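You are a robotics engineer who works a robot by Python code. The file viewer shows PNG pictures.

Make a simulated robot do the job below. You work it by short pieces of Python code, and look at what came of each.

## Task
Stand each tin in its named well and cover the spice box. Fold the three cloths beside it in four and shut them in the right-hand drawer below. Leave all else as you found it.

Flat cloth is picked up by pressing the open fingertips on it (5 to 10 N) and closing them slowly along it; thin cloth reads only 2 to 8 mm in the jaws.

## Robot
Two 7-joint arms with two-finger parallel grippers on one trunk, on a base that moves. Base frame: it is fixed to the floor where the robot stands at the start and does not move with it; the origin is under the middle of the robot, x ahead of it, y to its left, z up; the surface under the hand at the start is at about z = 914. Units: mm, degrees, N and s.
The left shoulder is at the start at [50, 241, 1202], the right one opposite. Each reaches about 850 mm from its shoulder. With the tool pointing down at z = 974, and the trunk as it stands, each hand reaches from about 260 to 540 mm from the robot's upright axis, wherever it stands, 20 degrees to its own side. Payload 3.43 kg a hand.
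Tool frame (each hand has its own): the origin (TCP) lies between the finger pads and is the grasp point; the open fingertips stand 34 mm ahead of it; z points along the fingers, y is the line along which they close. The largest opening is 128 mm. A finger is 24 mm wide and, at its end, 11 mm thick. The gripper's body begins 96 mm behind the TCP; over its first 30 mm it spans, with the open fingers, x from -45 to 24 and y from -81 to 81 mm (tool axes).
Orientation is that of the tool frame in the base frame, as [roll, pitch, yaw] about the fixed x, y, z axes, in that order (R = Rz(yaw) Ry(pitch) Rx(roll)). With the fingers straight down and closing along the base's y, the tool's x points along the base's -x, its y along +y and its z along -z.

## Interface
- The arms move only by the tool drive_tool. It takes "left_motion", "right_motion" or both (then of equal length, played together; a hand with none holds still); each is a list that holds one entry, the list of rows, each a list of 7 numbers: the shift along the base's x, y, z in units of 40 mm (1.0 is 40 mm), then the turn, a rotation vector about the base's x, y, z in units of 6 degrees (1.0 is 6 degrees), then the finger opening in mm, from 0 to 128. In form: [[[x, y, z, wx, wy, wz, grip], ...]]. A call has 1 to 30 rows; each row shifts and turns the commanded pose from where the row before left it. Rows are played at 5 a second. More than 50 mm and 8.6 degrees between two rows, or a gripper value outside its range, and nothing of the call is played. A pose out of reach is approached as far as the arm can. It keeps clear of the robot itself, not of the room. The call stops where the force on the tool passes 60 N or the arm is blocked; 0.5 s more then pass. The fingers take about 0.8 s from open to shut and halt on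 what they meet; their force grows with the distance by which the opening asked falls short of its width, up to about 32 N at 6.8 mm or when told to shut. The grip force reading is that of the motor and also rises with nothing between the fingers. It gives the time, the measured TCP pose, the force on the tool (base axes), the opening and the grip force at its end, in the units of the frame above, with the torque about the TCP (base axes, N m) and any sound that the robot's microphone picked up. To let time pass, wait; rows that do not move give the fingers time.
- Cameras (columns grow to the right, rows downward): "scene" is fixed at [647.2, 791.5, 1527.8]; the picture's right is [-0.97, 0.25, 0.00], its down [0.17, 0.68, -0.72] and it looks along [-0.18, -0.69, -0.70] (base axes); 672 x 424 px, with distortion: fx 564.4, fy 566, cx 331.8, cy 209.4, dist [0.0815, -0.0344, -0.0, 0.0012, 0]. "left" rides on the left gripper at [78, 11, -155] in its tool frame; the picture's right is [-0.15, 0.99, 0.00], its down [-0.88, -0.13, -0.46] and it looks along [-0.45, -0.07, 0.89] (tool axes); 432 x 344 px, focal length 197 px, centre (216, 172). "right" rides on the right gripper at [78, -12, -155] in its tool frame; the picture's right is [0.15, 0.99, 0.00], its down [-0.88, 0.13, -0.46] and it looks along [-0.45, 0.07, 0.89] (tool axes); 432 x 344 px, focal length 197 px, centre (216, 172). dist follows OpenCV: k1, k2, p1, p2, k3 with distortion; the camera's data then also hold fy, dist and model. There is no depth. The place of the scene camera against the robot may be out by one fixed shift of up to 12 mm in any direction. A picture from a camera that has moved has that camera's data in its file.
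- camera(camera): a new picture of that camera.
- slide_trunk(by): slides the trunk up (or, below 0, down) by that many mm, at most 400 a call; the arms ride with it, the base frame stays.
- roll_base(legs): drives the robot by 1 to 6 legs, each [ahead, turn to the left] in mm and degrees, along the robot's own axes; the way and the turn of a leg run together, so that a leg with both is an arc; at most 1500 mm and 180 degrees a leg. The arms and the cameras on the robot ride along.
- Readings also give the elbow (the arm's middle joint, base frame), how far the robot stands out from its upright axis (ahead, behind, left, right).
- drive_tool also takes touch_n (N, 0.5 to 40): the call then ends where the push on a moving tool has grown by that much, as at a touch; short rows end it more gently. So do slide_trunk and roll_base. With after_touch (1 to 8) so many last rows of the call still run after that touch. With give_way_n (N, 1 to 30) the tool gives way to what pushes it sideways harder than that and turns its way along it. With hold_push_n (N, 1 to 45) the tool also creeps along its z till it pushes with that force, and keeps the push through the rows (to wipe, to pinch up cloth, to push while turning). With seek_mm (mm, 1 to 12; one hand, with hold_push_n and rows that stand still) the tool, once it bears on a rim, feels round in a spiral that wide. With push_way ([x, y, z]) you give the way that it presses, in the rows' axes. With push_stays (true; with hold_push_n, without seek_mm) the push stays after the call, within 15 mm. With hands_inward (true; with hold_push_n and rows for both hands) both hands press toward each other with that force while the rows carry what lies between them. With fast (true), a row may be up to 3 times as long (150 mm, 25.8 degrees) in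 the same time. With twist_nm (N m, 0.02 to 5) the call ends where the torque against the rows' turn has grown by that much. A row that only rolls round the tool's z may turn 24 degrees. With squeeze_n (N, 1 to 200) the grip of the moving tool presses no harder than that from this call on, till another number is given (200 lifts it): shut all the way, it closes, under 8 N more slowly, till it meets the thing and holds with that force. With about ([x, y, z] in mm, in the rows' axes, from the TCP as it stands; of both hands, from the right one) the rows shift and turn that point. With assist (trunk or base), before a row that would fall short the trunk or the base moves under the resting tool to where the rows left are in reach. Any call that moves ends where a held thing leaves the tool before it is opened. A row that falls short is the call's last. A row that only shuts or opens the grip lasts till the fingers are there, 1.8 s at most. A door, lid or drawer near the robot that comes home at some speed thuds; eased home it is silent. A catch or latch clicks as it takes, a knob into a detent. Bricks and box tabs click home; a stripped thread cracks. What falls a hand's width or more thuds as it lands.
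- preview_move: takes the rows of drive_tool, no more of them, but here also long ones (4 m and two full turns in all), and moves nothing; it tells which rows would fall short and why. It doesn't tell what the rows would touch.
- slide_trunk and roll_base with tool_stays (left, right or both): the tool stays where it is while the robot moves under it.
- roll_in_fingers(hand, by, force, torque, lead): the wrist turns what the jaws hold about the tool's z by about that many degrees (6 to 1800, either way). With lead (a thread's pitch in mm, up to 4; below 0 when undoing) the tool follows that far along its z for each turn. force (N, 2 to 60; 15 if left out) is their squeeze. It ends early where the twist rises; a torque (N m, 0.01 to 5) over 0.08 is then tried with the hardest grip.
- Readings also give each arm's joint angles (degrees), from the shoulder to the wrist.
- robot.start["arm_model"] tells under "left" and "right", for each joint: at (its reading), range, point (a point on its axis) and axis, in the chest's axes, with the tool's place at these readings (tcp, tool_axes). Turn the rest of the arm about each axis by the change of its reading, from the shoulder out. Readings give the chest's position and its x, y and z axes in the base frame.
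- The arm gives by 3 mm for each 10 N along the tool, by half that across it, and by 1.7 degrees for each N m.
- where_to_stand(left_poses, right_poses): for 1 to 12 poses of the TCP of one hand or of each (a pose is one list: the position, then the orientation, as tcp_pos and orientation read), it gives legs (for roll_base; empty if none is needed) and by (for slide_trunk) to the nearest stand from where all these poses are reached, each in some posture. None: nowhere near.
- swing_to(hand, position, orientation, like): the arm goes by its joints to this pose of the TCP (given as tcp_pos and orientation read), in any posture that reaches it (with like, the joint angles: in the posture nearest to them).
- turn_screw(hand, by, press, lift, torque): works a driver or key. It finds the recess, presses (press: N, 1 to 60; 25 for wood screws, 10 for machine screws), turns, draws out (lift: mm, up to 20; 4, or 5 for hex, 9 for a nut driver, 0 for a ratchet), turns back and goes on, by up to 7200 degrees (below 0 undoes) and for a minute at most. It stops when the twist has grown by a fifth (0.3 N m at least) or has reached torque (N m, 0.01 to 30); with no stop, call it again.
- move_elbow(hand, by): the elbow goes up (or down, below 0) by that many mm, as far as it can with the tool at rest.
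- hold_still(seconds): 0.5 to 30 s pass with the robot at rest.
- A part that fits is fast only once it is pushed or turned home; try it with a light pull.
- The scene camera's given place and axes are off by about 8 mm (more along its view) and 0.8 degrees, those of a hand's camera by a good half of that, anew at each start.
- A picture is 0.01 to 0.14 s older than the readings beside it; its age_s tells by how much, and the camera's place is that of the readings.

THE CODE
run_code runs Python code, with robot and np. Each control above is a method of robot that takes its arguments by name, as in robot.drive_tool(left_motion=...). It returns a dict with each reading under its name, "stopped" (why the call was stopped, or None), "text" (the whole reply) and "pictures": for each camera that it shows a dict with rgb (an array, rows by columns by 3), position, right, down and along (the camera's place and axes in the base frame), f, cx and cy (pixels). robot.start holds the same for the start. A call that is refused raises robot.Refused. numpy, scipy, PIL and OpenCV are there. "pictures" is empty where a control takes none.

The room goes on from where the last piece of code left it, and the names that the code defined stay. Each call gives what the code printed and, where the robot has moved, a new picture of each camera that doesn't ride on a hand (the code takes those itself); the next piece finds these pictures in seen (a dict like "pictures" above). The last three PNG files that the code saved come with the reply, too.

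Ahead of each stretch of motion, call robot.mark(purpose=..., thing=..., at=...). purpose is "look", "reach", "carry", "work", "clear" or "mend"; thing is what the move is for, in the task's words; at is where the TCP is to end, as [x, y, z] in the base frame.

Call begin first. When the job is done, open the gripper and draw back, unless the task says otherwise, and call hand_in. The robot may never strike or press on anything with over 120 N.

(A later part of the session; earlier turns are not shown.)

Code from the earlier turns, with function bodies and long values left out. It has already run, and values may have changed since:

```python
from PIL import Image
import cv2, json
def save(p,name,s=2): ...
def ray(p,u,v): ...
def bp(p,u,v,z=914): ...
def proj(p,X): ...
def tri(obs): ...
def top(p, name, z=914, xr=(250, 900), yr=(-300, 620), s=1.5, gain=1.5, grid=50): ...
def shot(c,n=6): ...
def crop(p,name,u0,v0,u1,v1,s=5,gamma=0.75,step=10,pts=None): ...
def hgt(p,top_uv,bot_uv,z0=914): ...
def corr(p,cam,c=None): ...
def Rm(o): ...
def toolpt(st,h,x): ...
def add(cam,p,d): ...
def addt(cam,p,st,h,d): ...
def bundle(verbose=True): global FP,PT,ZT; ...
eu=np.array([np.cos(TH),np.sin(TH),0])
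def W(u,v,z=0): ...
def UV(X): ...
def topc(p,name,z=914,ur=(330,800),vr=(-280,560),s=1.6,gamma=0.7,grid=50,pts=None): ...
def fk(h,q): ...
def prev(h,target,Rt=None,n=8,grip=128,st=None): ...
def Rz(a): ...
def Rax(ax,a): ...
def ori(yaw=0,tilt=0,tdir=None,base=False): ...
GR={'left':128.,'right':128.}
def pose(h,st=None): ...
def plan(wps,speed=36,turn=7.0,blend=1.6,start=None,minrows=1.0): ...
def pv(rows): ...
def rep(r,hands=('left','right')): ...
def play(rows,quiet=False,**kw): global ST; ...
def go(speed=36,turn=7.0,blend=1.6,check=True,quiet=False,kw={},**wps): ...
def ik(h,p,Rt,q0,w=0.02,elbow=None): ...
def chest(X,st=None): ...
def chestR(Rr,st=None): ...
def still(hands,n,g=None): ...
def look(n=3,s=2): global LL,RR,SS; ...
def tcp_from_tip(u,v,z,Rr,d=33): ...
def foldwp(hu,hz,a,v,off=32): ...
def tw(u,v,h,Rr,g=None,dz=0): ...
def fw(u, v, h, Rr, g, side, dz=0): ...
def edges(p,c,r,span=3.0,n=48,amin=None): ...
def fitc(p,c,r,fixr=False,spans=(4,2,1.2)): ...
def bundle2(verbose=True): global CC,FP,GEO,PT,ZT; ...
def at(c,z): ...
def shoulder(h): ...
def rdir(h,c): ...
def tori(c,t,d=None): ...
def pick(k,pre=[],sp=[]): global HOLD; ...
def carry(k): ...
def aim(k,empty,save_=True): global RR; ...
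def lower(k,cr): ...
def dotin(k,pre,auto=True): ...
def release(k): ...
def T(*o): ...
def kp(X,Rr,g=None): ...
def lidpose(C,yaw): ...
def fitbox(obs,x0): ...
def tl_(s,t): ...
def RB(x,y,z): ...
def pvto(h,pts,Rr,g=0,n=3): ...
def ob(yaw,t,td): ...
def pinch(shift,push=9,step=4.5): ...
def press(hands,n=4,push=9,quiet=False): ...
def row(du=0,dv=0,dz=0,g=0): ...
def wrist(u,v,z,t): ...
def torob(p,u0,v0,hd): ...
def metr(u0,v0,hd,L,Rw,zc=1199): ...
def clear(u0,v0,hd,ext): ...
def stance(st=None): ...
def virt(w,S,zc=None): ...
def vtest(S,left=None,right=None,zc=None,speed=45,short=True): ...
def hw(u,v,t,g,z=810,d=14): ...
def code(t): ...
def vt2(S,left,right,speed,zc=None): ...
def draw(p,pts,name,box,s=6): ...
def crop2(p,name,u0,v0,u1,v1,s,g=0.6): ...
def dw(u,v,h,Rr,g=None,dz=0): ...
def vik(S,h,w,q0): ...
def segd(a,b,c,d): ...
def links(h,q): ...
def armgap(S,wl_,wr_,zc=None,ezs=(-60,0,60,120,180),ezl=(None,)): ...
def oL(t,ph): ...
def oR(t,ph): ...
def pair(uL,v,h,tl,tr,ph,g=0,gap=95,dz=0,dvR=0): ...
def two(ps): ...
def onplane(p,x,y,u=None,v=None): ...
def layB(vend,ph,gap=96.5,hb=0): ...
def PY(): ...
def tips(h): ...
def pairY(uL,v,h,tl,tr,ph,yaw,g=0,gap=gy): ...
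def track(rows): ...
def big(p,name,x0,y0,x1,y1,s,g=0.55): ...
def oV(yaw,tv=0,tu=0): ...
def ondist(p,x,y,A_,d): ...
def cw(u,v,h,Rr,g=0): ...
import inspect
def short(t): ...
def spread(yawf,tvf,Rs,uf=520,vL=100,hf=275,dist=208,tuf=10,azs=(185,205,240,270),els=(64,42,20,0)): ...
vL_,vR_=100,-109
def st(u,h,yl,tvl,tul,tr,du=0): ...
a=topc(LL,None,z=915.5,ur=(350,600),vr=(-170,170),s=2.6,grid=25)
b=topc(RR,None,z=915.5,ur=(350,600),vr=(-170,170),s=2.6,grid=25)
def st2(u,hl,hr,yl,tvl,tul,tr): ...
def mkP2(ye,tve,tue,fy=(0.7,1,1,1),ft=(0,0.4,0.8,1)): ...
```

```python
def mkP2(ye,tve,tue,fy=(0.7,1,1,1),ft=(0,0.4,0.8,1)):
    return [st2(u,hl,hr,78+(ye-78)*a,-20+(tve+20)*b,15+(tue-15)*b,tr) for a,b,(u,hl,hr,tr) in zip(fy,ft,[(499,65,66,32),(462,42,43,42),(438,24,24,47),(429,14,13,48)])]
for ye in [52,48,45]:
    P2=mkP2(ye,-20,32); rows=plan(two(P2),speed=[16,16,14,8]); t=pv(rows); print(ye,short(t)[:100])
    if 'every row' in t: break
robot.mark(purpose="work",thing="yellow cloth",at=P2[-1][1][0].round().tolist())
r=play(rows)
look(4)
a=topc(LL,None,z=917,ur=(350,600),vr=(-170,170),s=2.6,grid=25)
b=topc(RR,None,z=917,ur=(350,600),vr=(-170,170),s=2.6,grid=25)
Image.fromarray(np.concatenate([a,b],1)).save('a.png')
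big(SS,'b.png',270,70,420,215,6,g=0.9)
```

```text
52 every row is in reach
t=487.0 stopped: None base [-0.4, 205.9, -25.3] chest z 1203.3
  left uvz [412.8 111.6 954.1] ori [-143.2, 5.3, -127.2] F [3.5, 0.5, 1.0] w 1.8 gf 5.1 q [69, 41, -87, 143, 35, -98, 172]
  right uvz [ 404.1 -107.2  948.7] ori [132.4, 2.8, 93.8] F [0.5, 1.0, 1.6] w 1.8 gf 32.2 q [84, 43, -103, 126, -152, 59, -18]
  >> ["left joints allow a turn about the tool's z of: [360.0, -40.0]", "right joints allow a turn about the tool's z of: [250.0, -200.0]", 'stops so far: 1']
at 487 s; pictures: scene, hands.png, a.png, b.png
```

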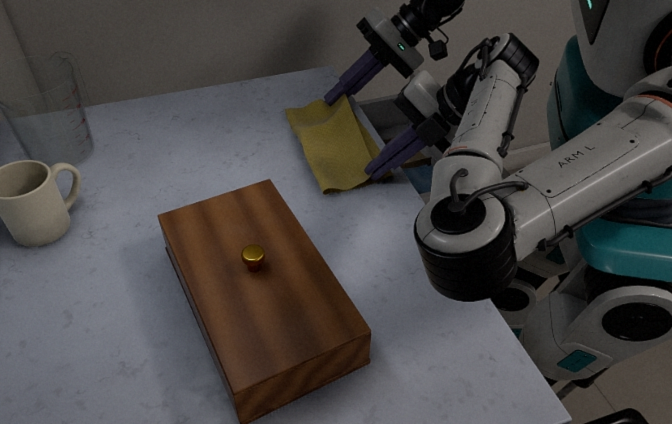

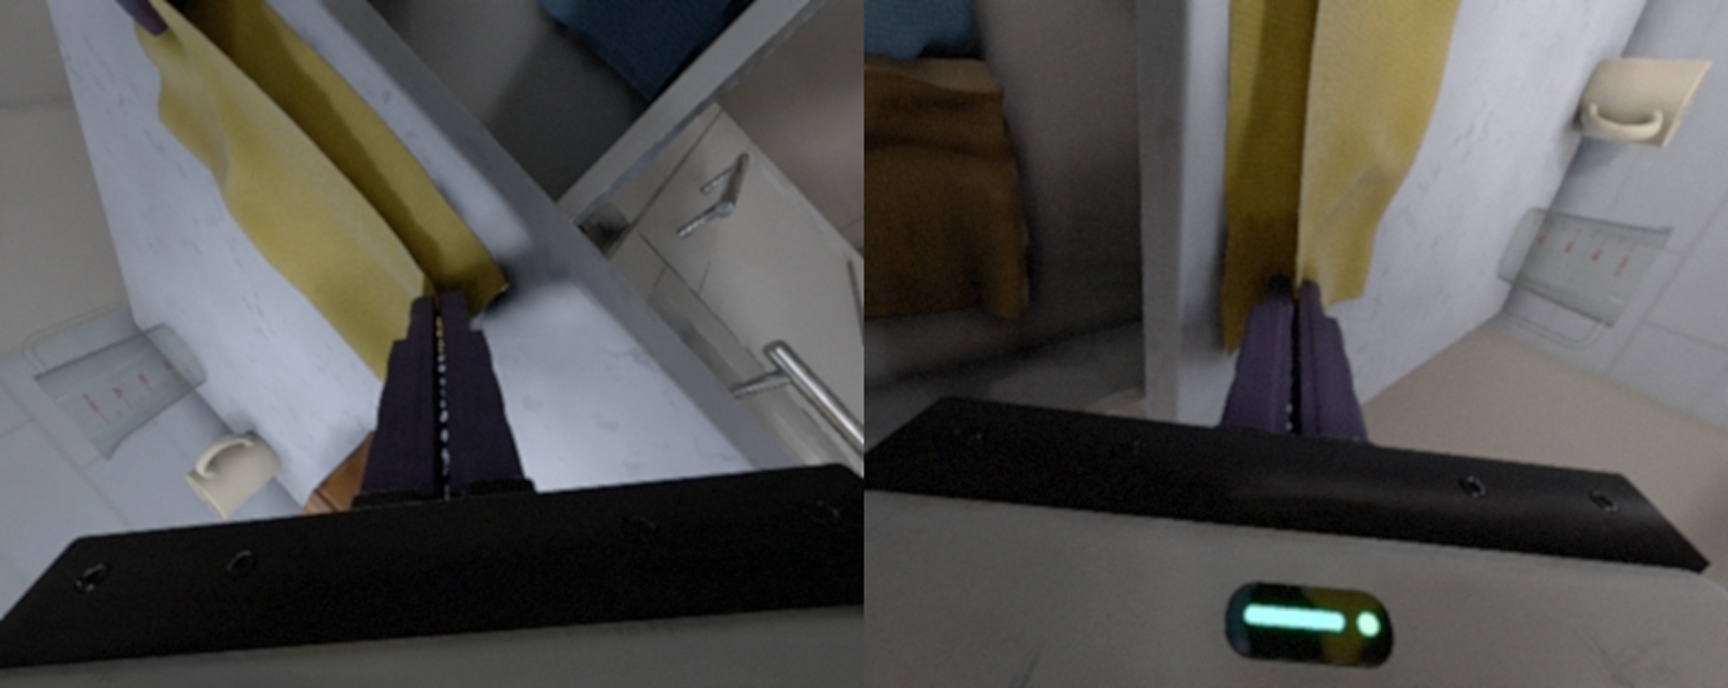

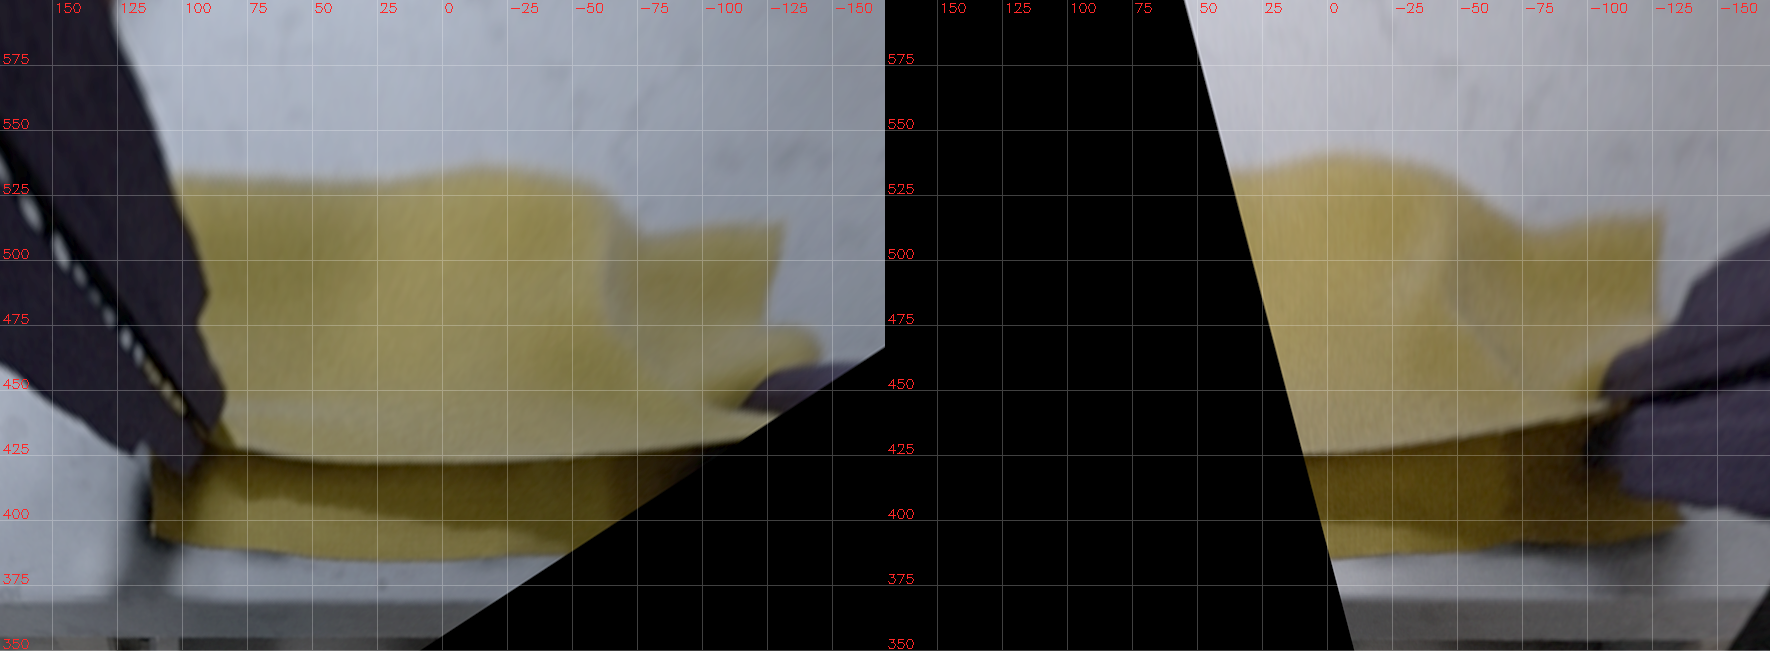

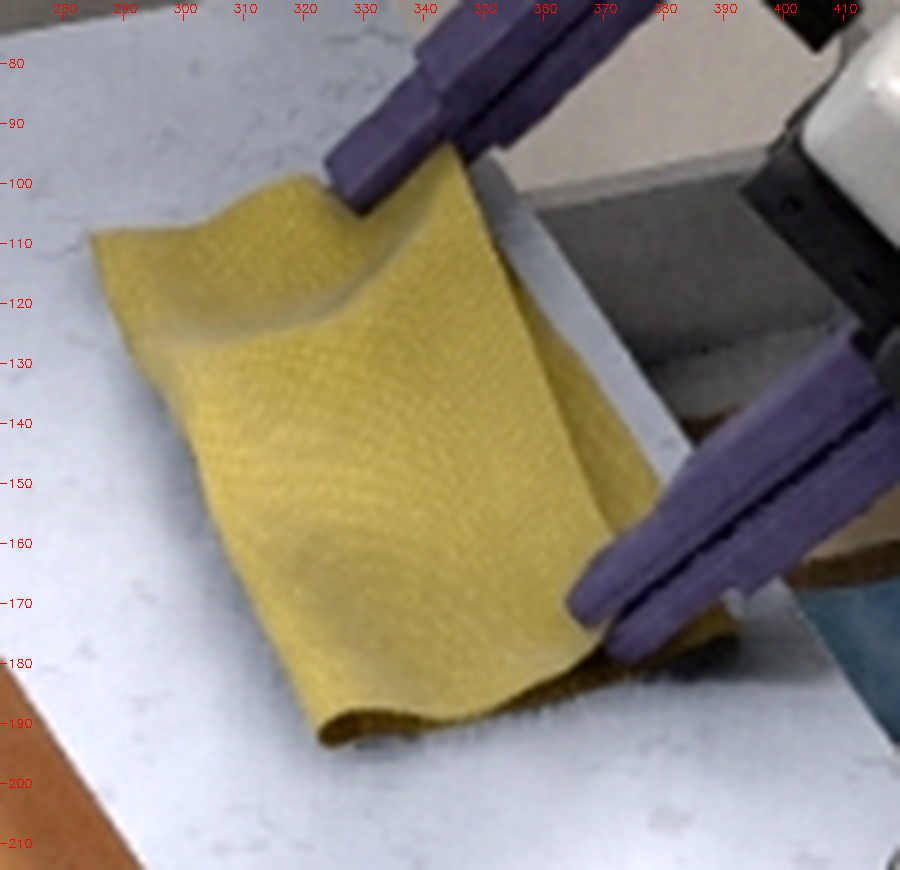

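```python
def plane(p,a,b):
    o,r1=ray(p,*a); _,r2=ray(p,*b); n=np.cross(r1,r2); return o,n/np.linalg.norm(n)
def onplane(p,px,pl):
    o,r_=ray(p,*px); t=(pl[0]-o)@pl[1]/(r_@pl[1]); return (UV(o+t*r_)-[0,0,914]).round(1)
plR=plane(RR,(225.3,0),(216.8,130)); plL=plane(LL,(82,0),(205,128))
for px in [(344.5,93.5),(352,112),(360,133),(366,148),(371,158)]: print(px,onplane(SS,px,plR),onplane(SS,px,plL))
for px in [(284.5,108),(292,128),(302,146),(312,172),(322.5,193)]: print('crease',px,UV(bp(SS,*px,919)).round())
print(tips('left'),tips('right'))
```

```text
(344.5, 93.5) [403.7 -95.   35.7] [401.9 -99.8  32.4]
(352, 112) [406.4 -48.6  26.5] [406.4 -48.6  26.5]
(360, 133) [409.9   0.6  16.2] [411.7   4.9  19.6]
(366, 148) [412.   34.6   9.3] [415.   41.6  15.2]
(371, 158) [412.2  58.1   5.7] [416.1  66.8  13.4]
crease (284.5, 108) [ 508. -130.  919.]
crease (292, 128) [513. -66. 919.]
crease (302, 146) [511. -11. 919.]
crease (312, 172) [516.  59. 919.]
crease (322.5, 193) [516. 113. 919.]
[429.1 100.2 927.8] [ 428.4 -108.8  926.5]
at 487 s; pictures: none, as the robot has not moved
```

```python
RL=pose('left')[1]; RRr=pose('right')[1]
robot.mark(purpose="clear",thing="yellow cloth",at=cw(385,-112,45,RRr)[0].round().tolist())
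r=go(left=[cw(420,101,13,RL,0)],right=[cw(428,-109,13,RRr,0)],speed=8,blend=1,quiet=True)
r=go(left=[cw(420,101,16,RL,12),cw(420,101,17,RL,12)],right=[cw(427,-109,17,RRr,10),cw(426,-109,18,RRr,10)],speed=8,blend=1,quiet=True)
r=go(left=[cw(400,116,34,RL,18),cw(388,124,62,RL,24)],right=[cw(392,-111,26,RRr,16),cw(378,-113,55,RRr,24)],speed=[14,20],blend=1.3)
look(4)
topc(SS,'a.png',z=917,ur=(350,600),vr=(-170,170),s=3,grid=25)
big(SS,'b.png',270,70,420,215,6,g=0.9)
```

```text
Traceback (most recent call last):
  File "code177", line 4, in <module>
    r=go(left=[cw(420,101,16,RL,12),cw(420,101,17,RL,12)],right=[cw(427,-109,17,RRr,10),cw(426,-109,18,RRr,10)],speed=8,blend=1,quiet=True)
  File "code9", line 72, in go
    if 'every row is in reach' not in t: raise RuntimeError(t)
                                         ^^^^^^^^^^^^^^^^^^^^^
RuntimeError: left hand would fall short: row 2 (row 2: joint 4, 7 at its end (1 is at the shoulder); short by 4.0 mm and 0.0 degrees; the last pose is in reach with the trunk moved by -150.0 mm; with assist the robot looks for a place from which the rows are in reach)
at 488 s; pictures: scene
```

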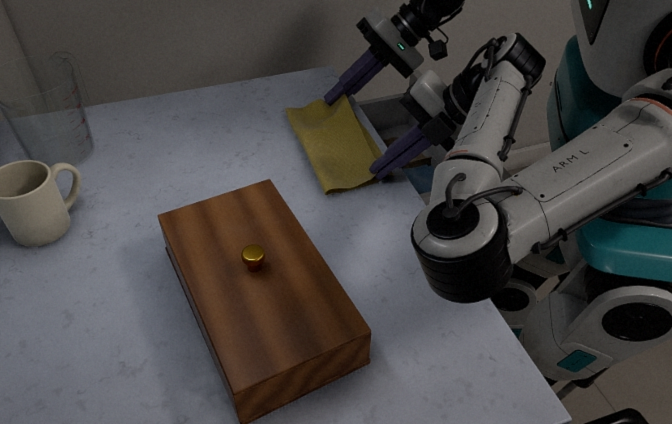

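```python
print(tips('left'),tips('right'),GR)
L1=[cw(420,101,16,oV(51,-19,30),12),cw(420,102,17,oV(50,-18,28),12)]; R1_=[cw(427,-109,17,RRr,10),cw(426,-109,18,RRr,10)]
L2=[cw(406,116,34,oV(44,-12,22),18),cw(400,112,66,oV(30,-6,16),24)]; R2_=[cw(392,-111,26,RRr,16),cw(385,-113,60,ori(-95,40,-4),24)]
print(short(pv(plan(dict(left=L1+L2,right=R1_+R2_),speed=[8,8,14,20],blend=1.2))))
r=go(left=L1,right=R1_,speed=8,blend=1,quiet=True)
r=go(left=L2,right=R2_,speed=[14,20],blend=1.3)
look(4)
topc(SS,'a.png',z=917,ur=(350,600),vr=(-170,170),s=3,grid=25)
big(SS,'b.png',270,70,420,215,6,g=0.9)
```

```text
[420.5  99.6 926.7] [ 428.7 -108.8  926.8] {'left': 0.0, 'right': 0.0}
every row is in reach
t=491.0 stopped: None base [-0.4, 205.9, -25.3] chest z 1201.8
  left uvz [ 391.   116.  1010.9] ori [-166.8, 10.8, -144.5] F [2.1, -0.4, -0.1] w 23.8 gf 0.1 q [86, 34, -78, 132, 77, -104, 154]
  right uvz [ 363.2 -111.   998.7] ori [140.5, -0.9, 90.1] F [0.8, 0.1, 0.8] w 22.5 gf 0.0 q [93, 48, -98, 132, -129, 65, -21]
  >> ["left joints allow a turn about the tool's z of: [330.0, -20.0]", "right joints allow a turn about the tool's z of: [250.0, -190.0]", 'stops so far: 1']
at 491 s; pictures: scene, hands.png, a.png, b.png
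```

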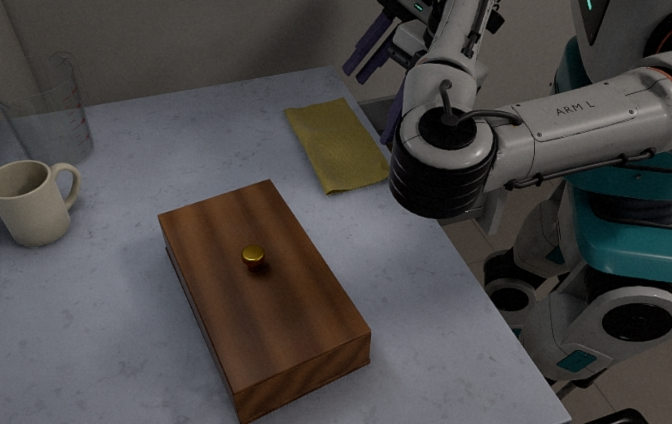

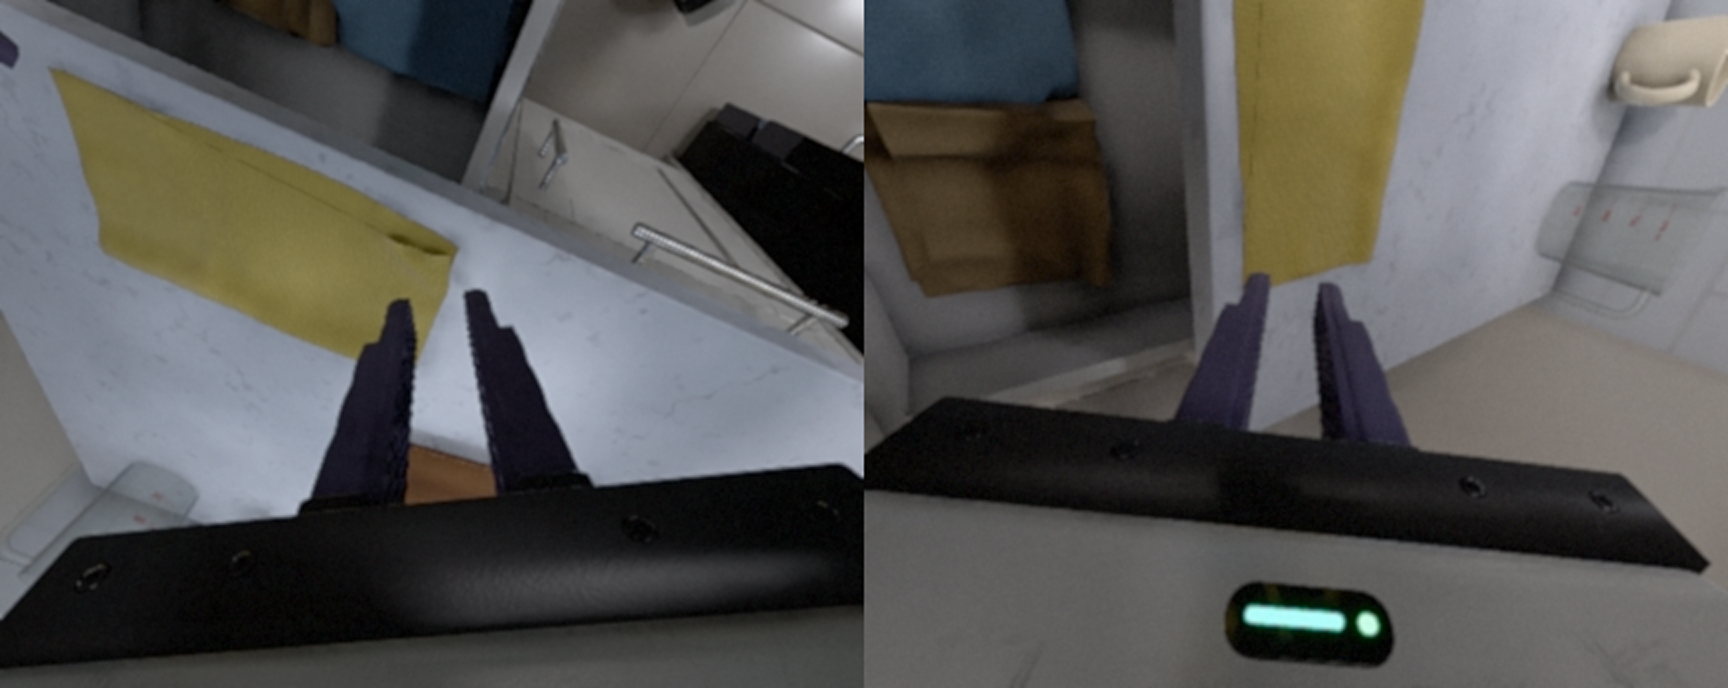

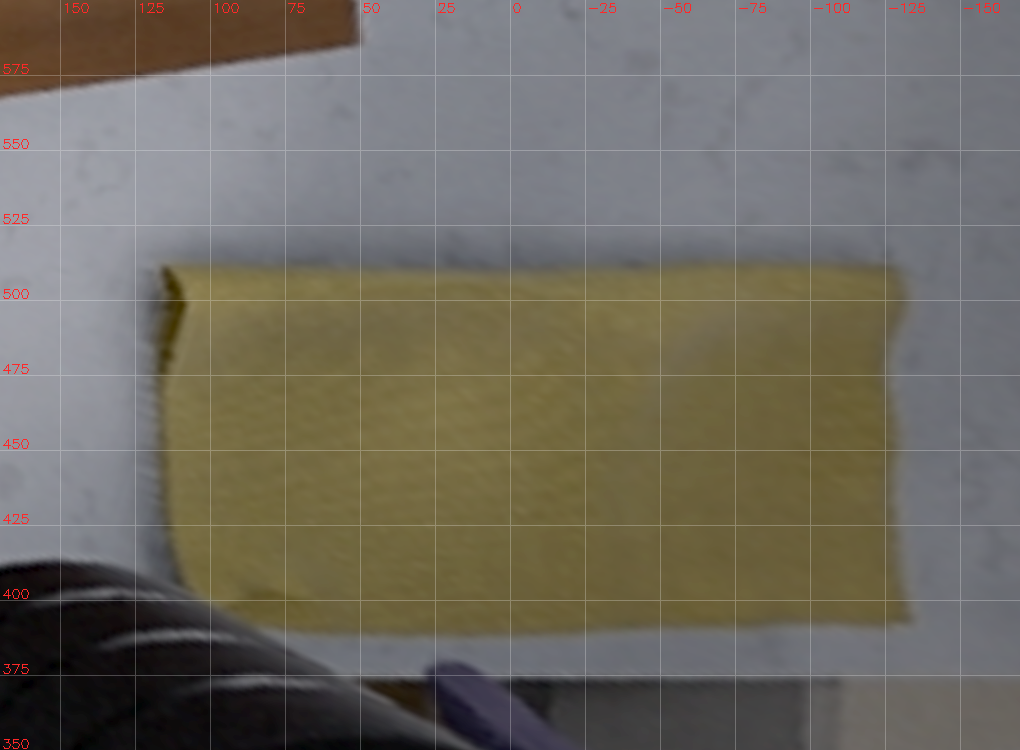

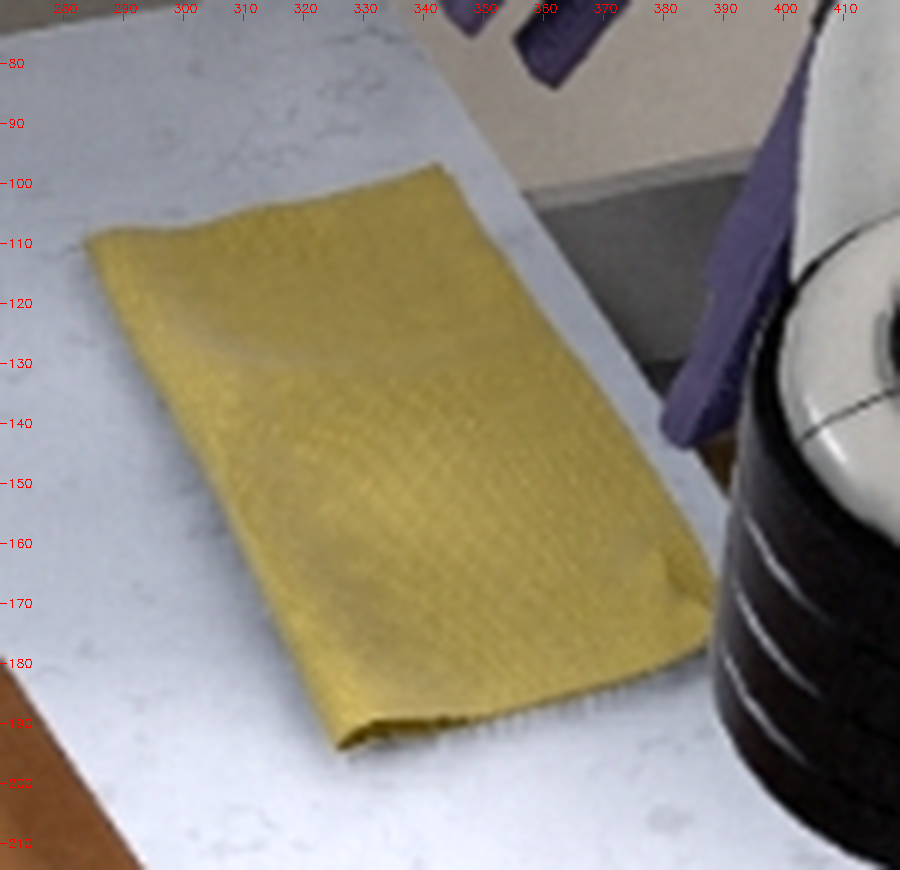

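```python
look(10)
a=topc(LL,None,z=916,ur=(360,540),vr=(-150,140),s=5,grid=10,gamma=1.0)
b=topc(RR,None,z=916,ur=(360,540),vr=(-150,140),s=5,grid=10,gamma=1.0)
def en(im): return np.clip(im.astype(float)*1.6,0,255).astype(np.uint8)
Image.fromarray(en(a)).save('a.png'); Image.fromarray(en(b)).save('b.png')
for p,nm in [(LL,'L'),(RR,'R')]:
  for v in [20,-7,-30]:
    us=np.arange(382,412,1.0); X=np.array([[W(u,vv,916) for vv in np.linspace(v-10,v+10,11)] for u in us]); q=proj(p,X).astype(np.float32)
    c=cv2.remap(p['rgb'].astype(np.float32),q[...,0],q[...,1],cv2.INTER_CUBIC).mean(1)
    print(nm,v,'R',c[:,0].round().astype(int).tolist()); print(nm,v,'B',c[:,2].round().astype(int).tolist())
```

```text
L 20 R [92, 93, 95, 93, 85, 81, 83, 86, 88, 88, 88, 88, 89, 89, 89, 89, 88, 88, 86, 83, 82, 85, 89, 90, 90, 91, 91, 92, 92, 93]
L 20 B [114, 115, 113, 102, 79, 56, 42, 37, 35, 35, 35, 36, 36, 36, 36, 36, 36, 36, 34, 32, 30, 34, 37, 38, 37, 38, 38, 39, 39, 39]
L -7 R [89, 89, 90, 89, 86, 80, 80, 83, 85, 86, 86, 86, 87, 87, 87, 87, 85, 82, 80, 82, 86, 88, 89, 89, 89, 90, 90, 90, 90, 90]
L -7 B [111, 111, 110, 104, 88, 65, 47, 39, 35, 35, 34, 35, 35, 35, 35, 35, 34, 32, 29, 31, 35, 37, 37, 37, 38, 38, 38, 38, 39, 39]
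L -30 R [89, 88, 87, 86, 86, 84, 78, 76, 79, 81, 83, 83, 83, 84, 84, 83, 81, 80, 83, 85, 86, 86, 86, 87, 87, 88, 88, 88, 88, 88]
L -30 B [109, 108, 107, 106, 103, 91, 70, 51, 40, 35, 33, 34, 34, 34, 34, 33, 32, 31, 33, 35, 36, 36, 36, 37, 36, 37, 37, 37, 37, 37]
R 20 R [11, 10, 10, 9, 9, 10, 12, 16, 17, 18, 17, 17, 16, 16, 16, 17, 19, 22, 23, 24, 24, 25, 26, 25, 25, 26, 27, 30, 32, 35]
R 20 B [12, 11, 11, 10, 9, 7, 6, 6, 6, 6, 6, 6, 6, 5, 5, 6, 7, 8, 8, 8, 8, 9, 10, 10, 9, 9, 10, 11, 12, 13]
R -7 R [118, 117, 116, 114, 107, 94, 85, 85, 88, 89, 90, 90, 90, 90, 91, 91, 90, 88, 86, 85, 88, 91, 92, 93, 93, 93, 94, 95, 95, 95]
R -7 B [128, 127, 126, 122, 107, 81, 54, 38, 32, 30, 31, 30, 31, 31, 31, 32, 31, 30, 28, 27, 30, 32, 33, 33, 33, 33, 34, 35, 35, 35]
R -30 R [104, 103, 101, 101, 100, 97, 89, 81, 78, 80, 83, 84, 84, 85, 85, 85, 84, 82, 82, 85, 87, 87, 88, 88, 88, 89, 90, 91, 92, 91]
R -30 B [114, 113, 111, 110, 108, 101, 83, 60, 41, 31, 28, 27, 27, 27, 27, 28, 27, 25, 26, 28, 29, 30, 30, 30, 30, 31, 32, 33, 33, 33]
at 491 s; pictures: hands.png, a.png, b.png
```

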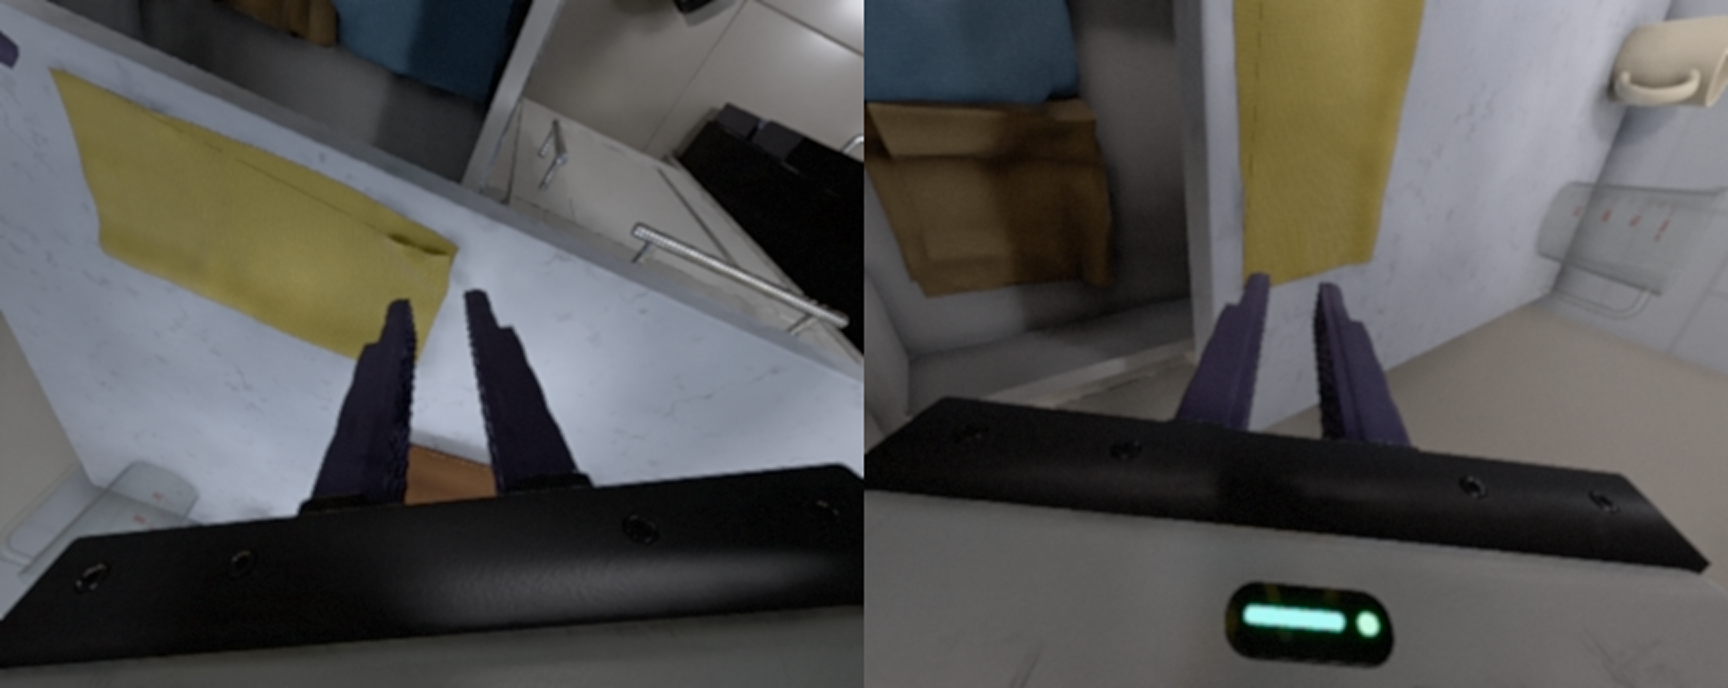

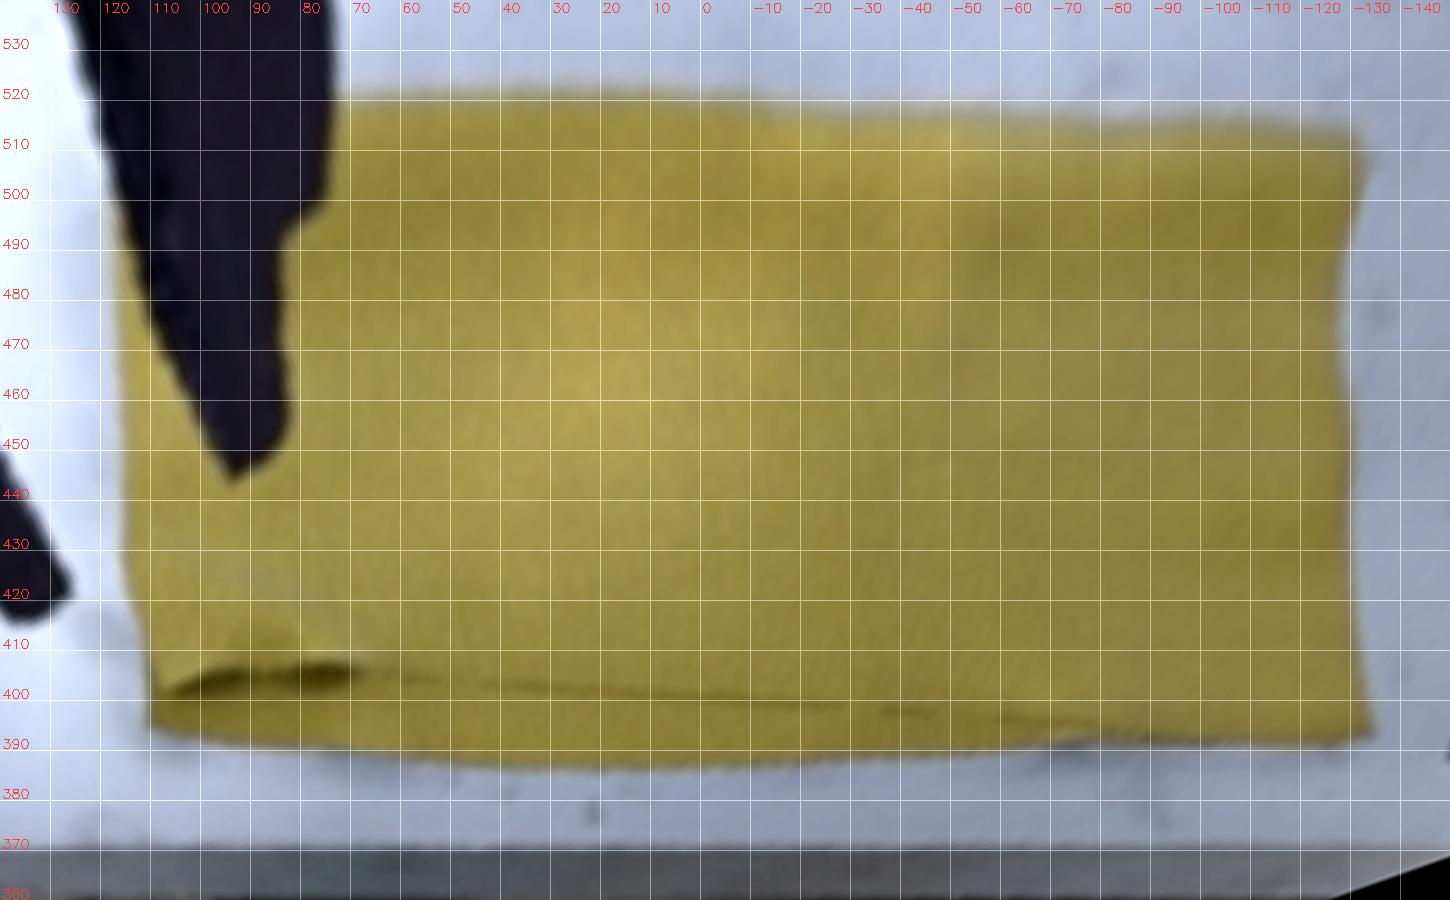

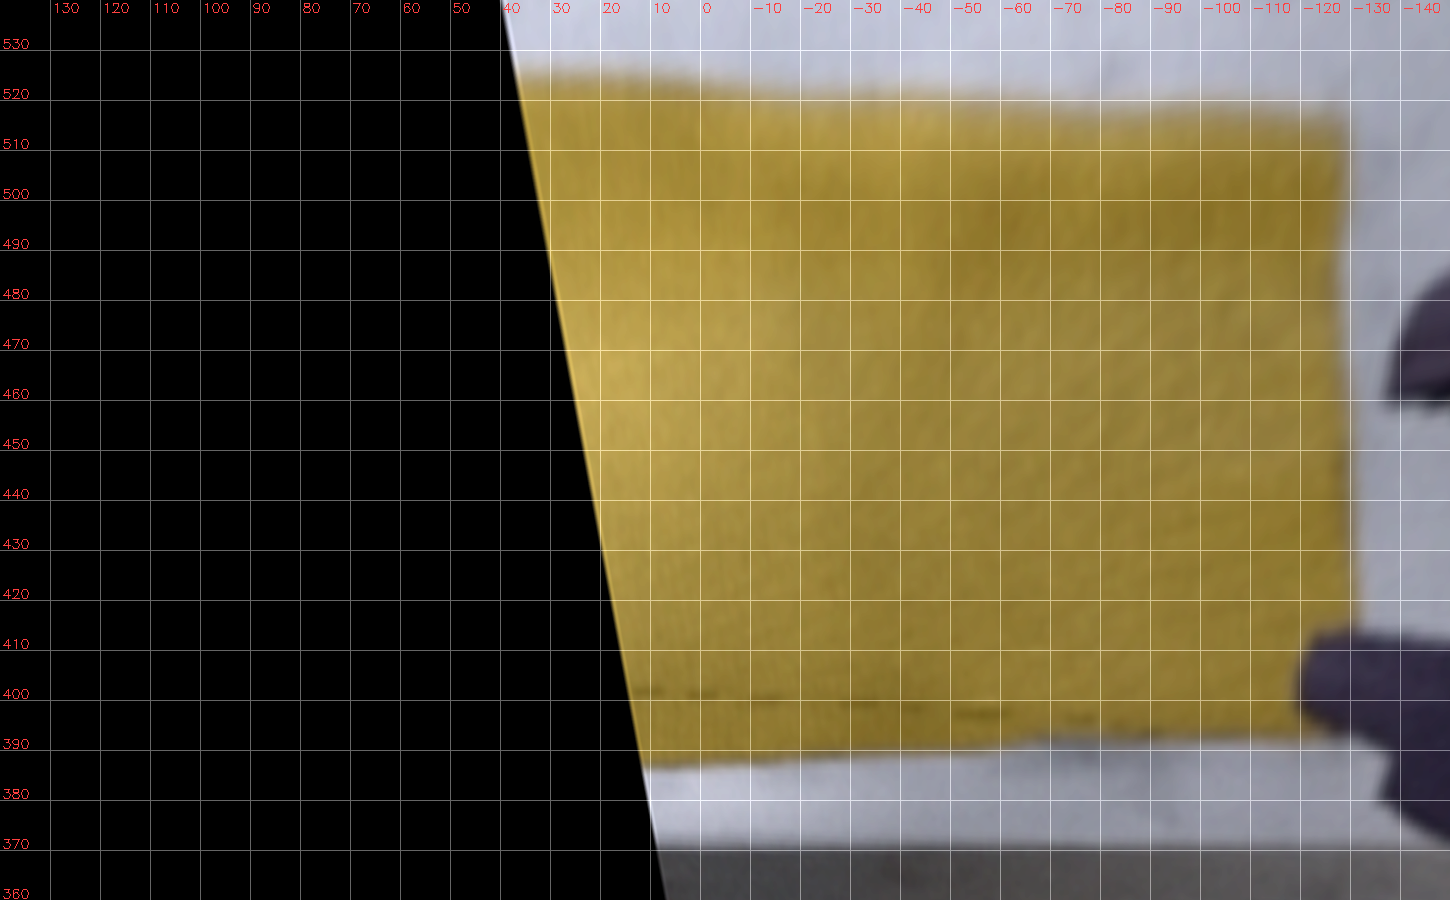

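```python
vm=-6.5
oLp=ori(0,19); oRp=ori(-180,8,0)
Lw=[tw(396,95,62,ori(15,17,0),30),tw(400,40,45,ori(2,19,0),30),tw(403.5,vm,24,oLp,30),tw(403.5,vm,9,oLp,30)]
Rw=[tw(465,-105,62,ori(-135,22,0),30),tw(503,-55,48,ori(-172,9,0),30),tw(499,vm,24,oRp,30),tw(499,vm,9,oRp,30)]
rows=plan(dict(left=Lw,right=Rw),speed=[30,26,20,10]); print(len(rows['left']),pv(rows))
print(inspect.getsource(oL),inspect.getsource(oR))
```

```text
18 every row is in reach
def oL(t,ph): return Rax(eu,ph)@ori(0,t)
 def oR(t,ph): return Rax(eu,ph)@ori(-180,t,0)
at 491 s; pictures: scene
```

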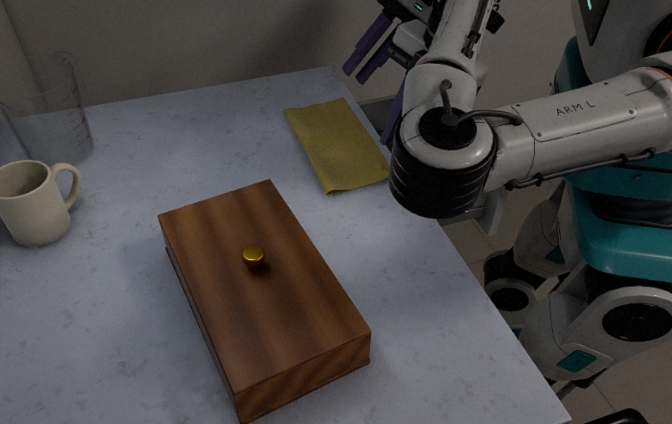

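```python
robot.mark(purpose="reach",thing="yellow cloth",at=Lw[-1][0].round().tolist())
r=play(rows)
look(4)
print(tips('left'),tips('right'))
a=topc(LL,None,z=915.5,ur=(365,465),vr=(-66,54),s=6,grid=10,gamma=0.7)
b=topc(RR,None,z=918,ur=(445,545),vr=(-66,54),s=6,grid=10,gamma=0.7)
Image.fromarray(np.concatenate([a,b],1)).save('a.png')
```

```text
t=495.6 stopped: None base [-0.4, 205.9, -25.3] chest z 1201.4
  left uvz [393.8  -6.  954.8] ori [-179.8, 19.4, -175.0] F [1.8, -1.3, 1.7] w 29.8 gf 0.1 q [93, 9, -97, 102, 75, -94, 124]
  right uvz [494.5  -7.1 956.7] ori [179.8, -8.1, 5.1] F [0.6, 0.2, 3.1] w 29.8 gf 0.4 q [89, 1, -91, 70, -96, 83, 39]
  >> ["left joints allow a turn about the tool's z of: [160.0, -50.0]", "right joints allow a turn about the tool's z of: [130.0, -210.0]", 'stops so far: 1']
[404.7  -6.2 923.7] [499.1  -7.2 924. ]
at 496 s; pictures: scene, hands.png, a.png
```

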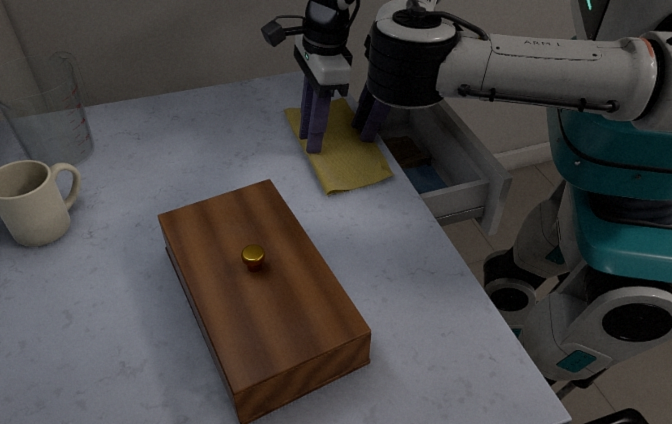

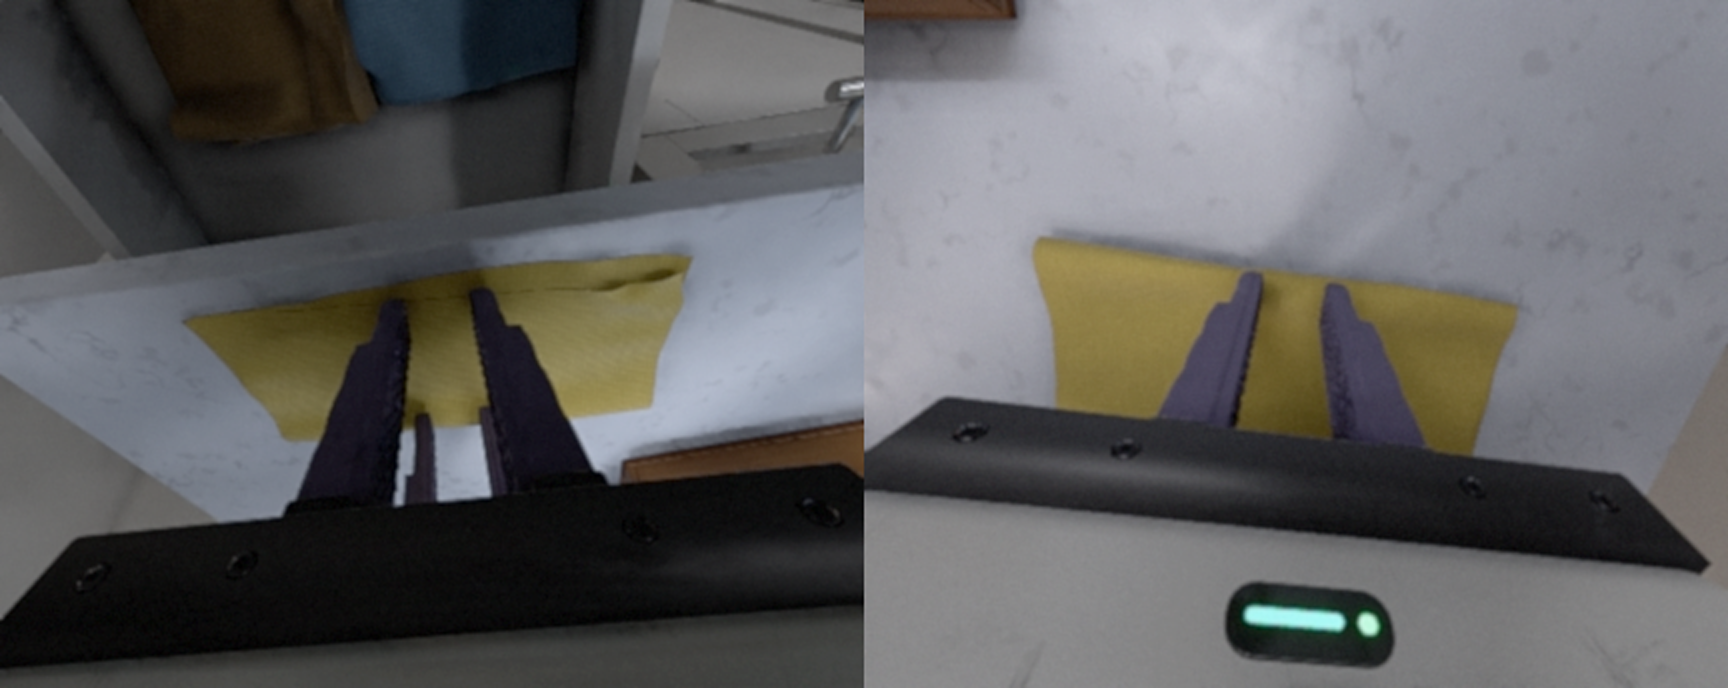

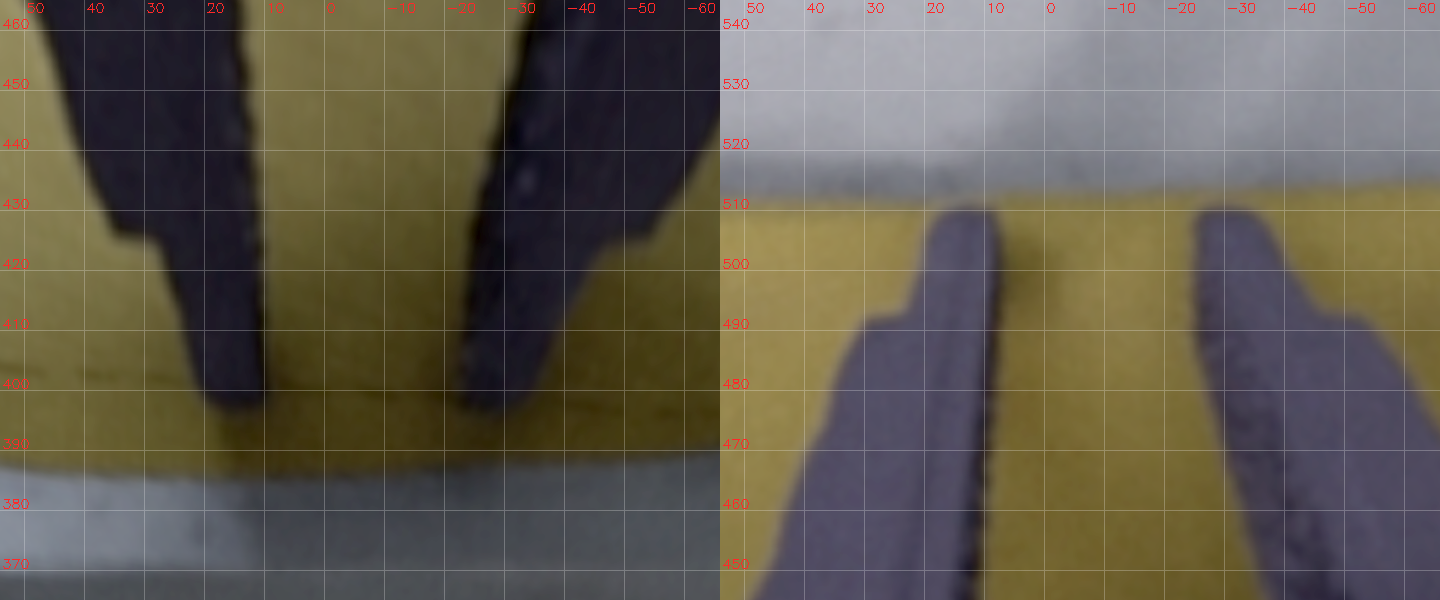

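```python
robot.mark(purpose="reach",thing="yellow cloth",at=tw(403,vm,4,oLp)[0].round().tolist())
r=play({'left':[row(-1.3,-0.3,-2.5,30)],'right':[row(0,0.6,-4,30)]},quiet=True)
r=press(['left','right'],n=4)
print(tips('left'),tips('right'))
r=pinch({'left':1.0*eu,'right':-0.6*eu})
print(tips('left'),tips('right'))
look(4)
big(LL,'a.png',150,110,290,200,8,g=0.6)
```

```text
t=497.2 stopped: None base [-0.4, 205.8, -25.3] chest z 1203.5
  left uvz [392.3  -6.8 950.8] ori [-179.9, 19.4, -174.9] F [1.8, 1.2, 10.7] w 30.0 gf 0.1 q [93, 8, -98, 102, 75, -93, 125]
  right uvz [494.3  -7.  950.7] ori [179.7, -8.2, 5.1] F [0.8, -0.3, 9.1] w 29.8 gf 0.0 q [88, 1, -91, 70, -96, 82, 38]
  >> ["left joints allow a turn about the tool's z of: [160.0, -60.0]", "right joints allow a turn about the tool's z of: [130.0, -210.0]", 'stops so far: 1']
[403.3  -6.9 919.7] [499.   -7.1 918. ]
t=504.8 stopped: None base [-0.4, 205.9, -25.3] chest z 1203.4
  left uvz [392.8  -7.1 950.8] ori [-179.6, 19.5, -175.0] F [1.8, 0.2, 9.3] w 3.8 gf 7.7 q [92, 9, -98, 102, 74, -93, 124]
  right uvz [493.4  -5.5 950.8] ori [179.8, -8.6, 5.2] F [-0.9, 0.8, 9.2] w 1.8 gf 32.5 q [88, 1, -91, 70, -96, 82, 39]
  >> ["left joints allow a turn about the tool's z of: [160.0, -60.0]", "right joints allow a turn about the tool's z of: [130.0, -210.0]", 'stops so far: 1']
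[403.8  -7.3 919.7] [498.4  -5.6 918.2]
at 505 s; pictures: scene, hands.png, a.png
```

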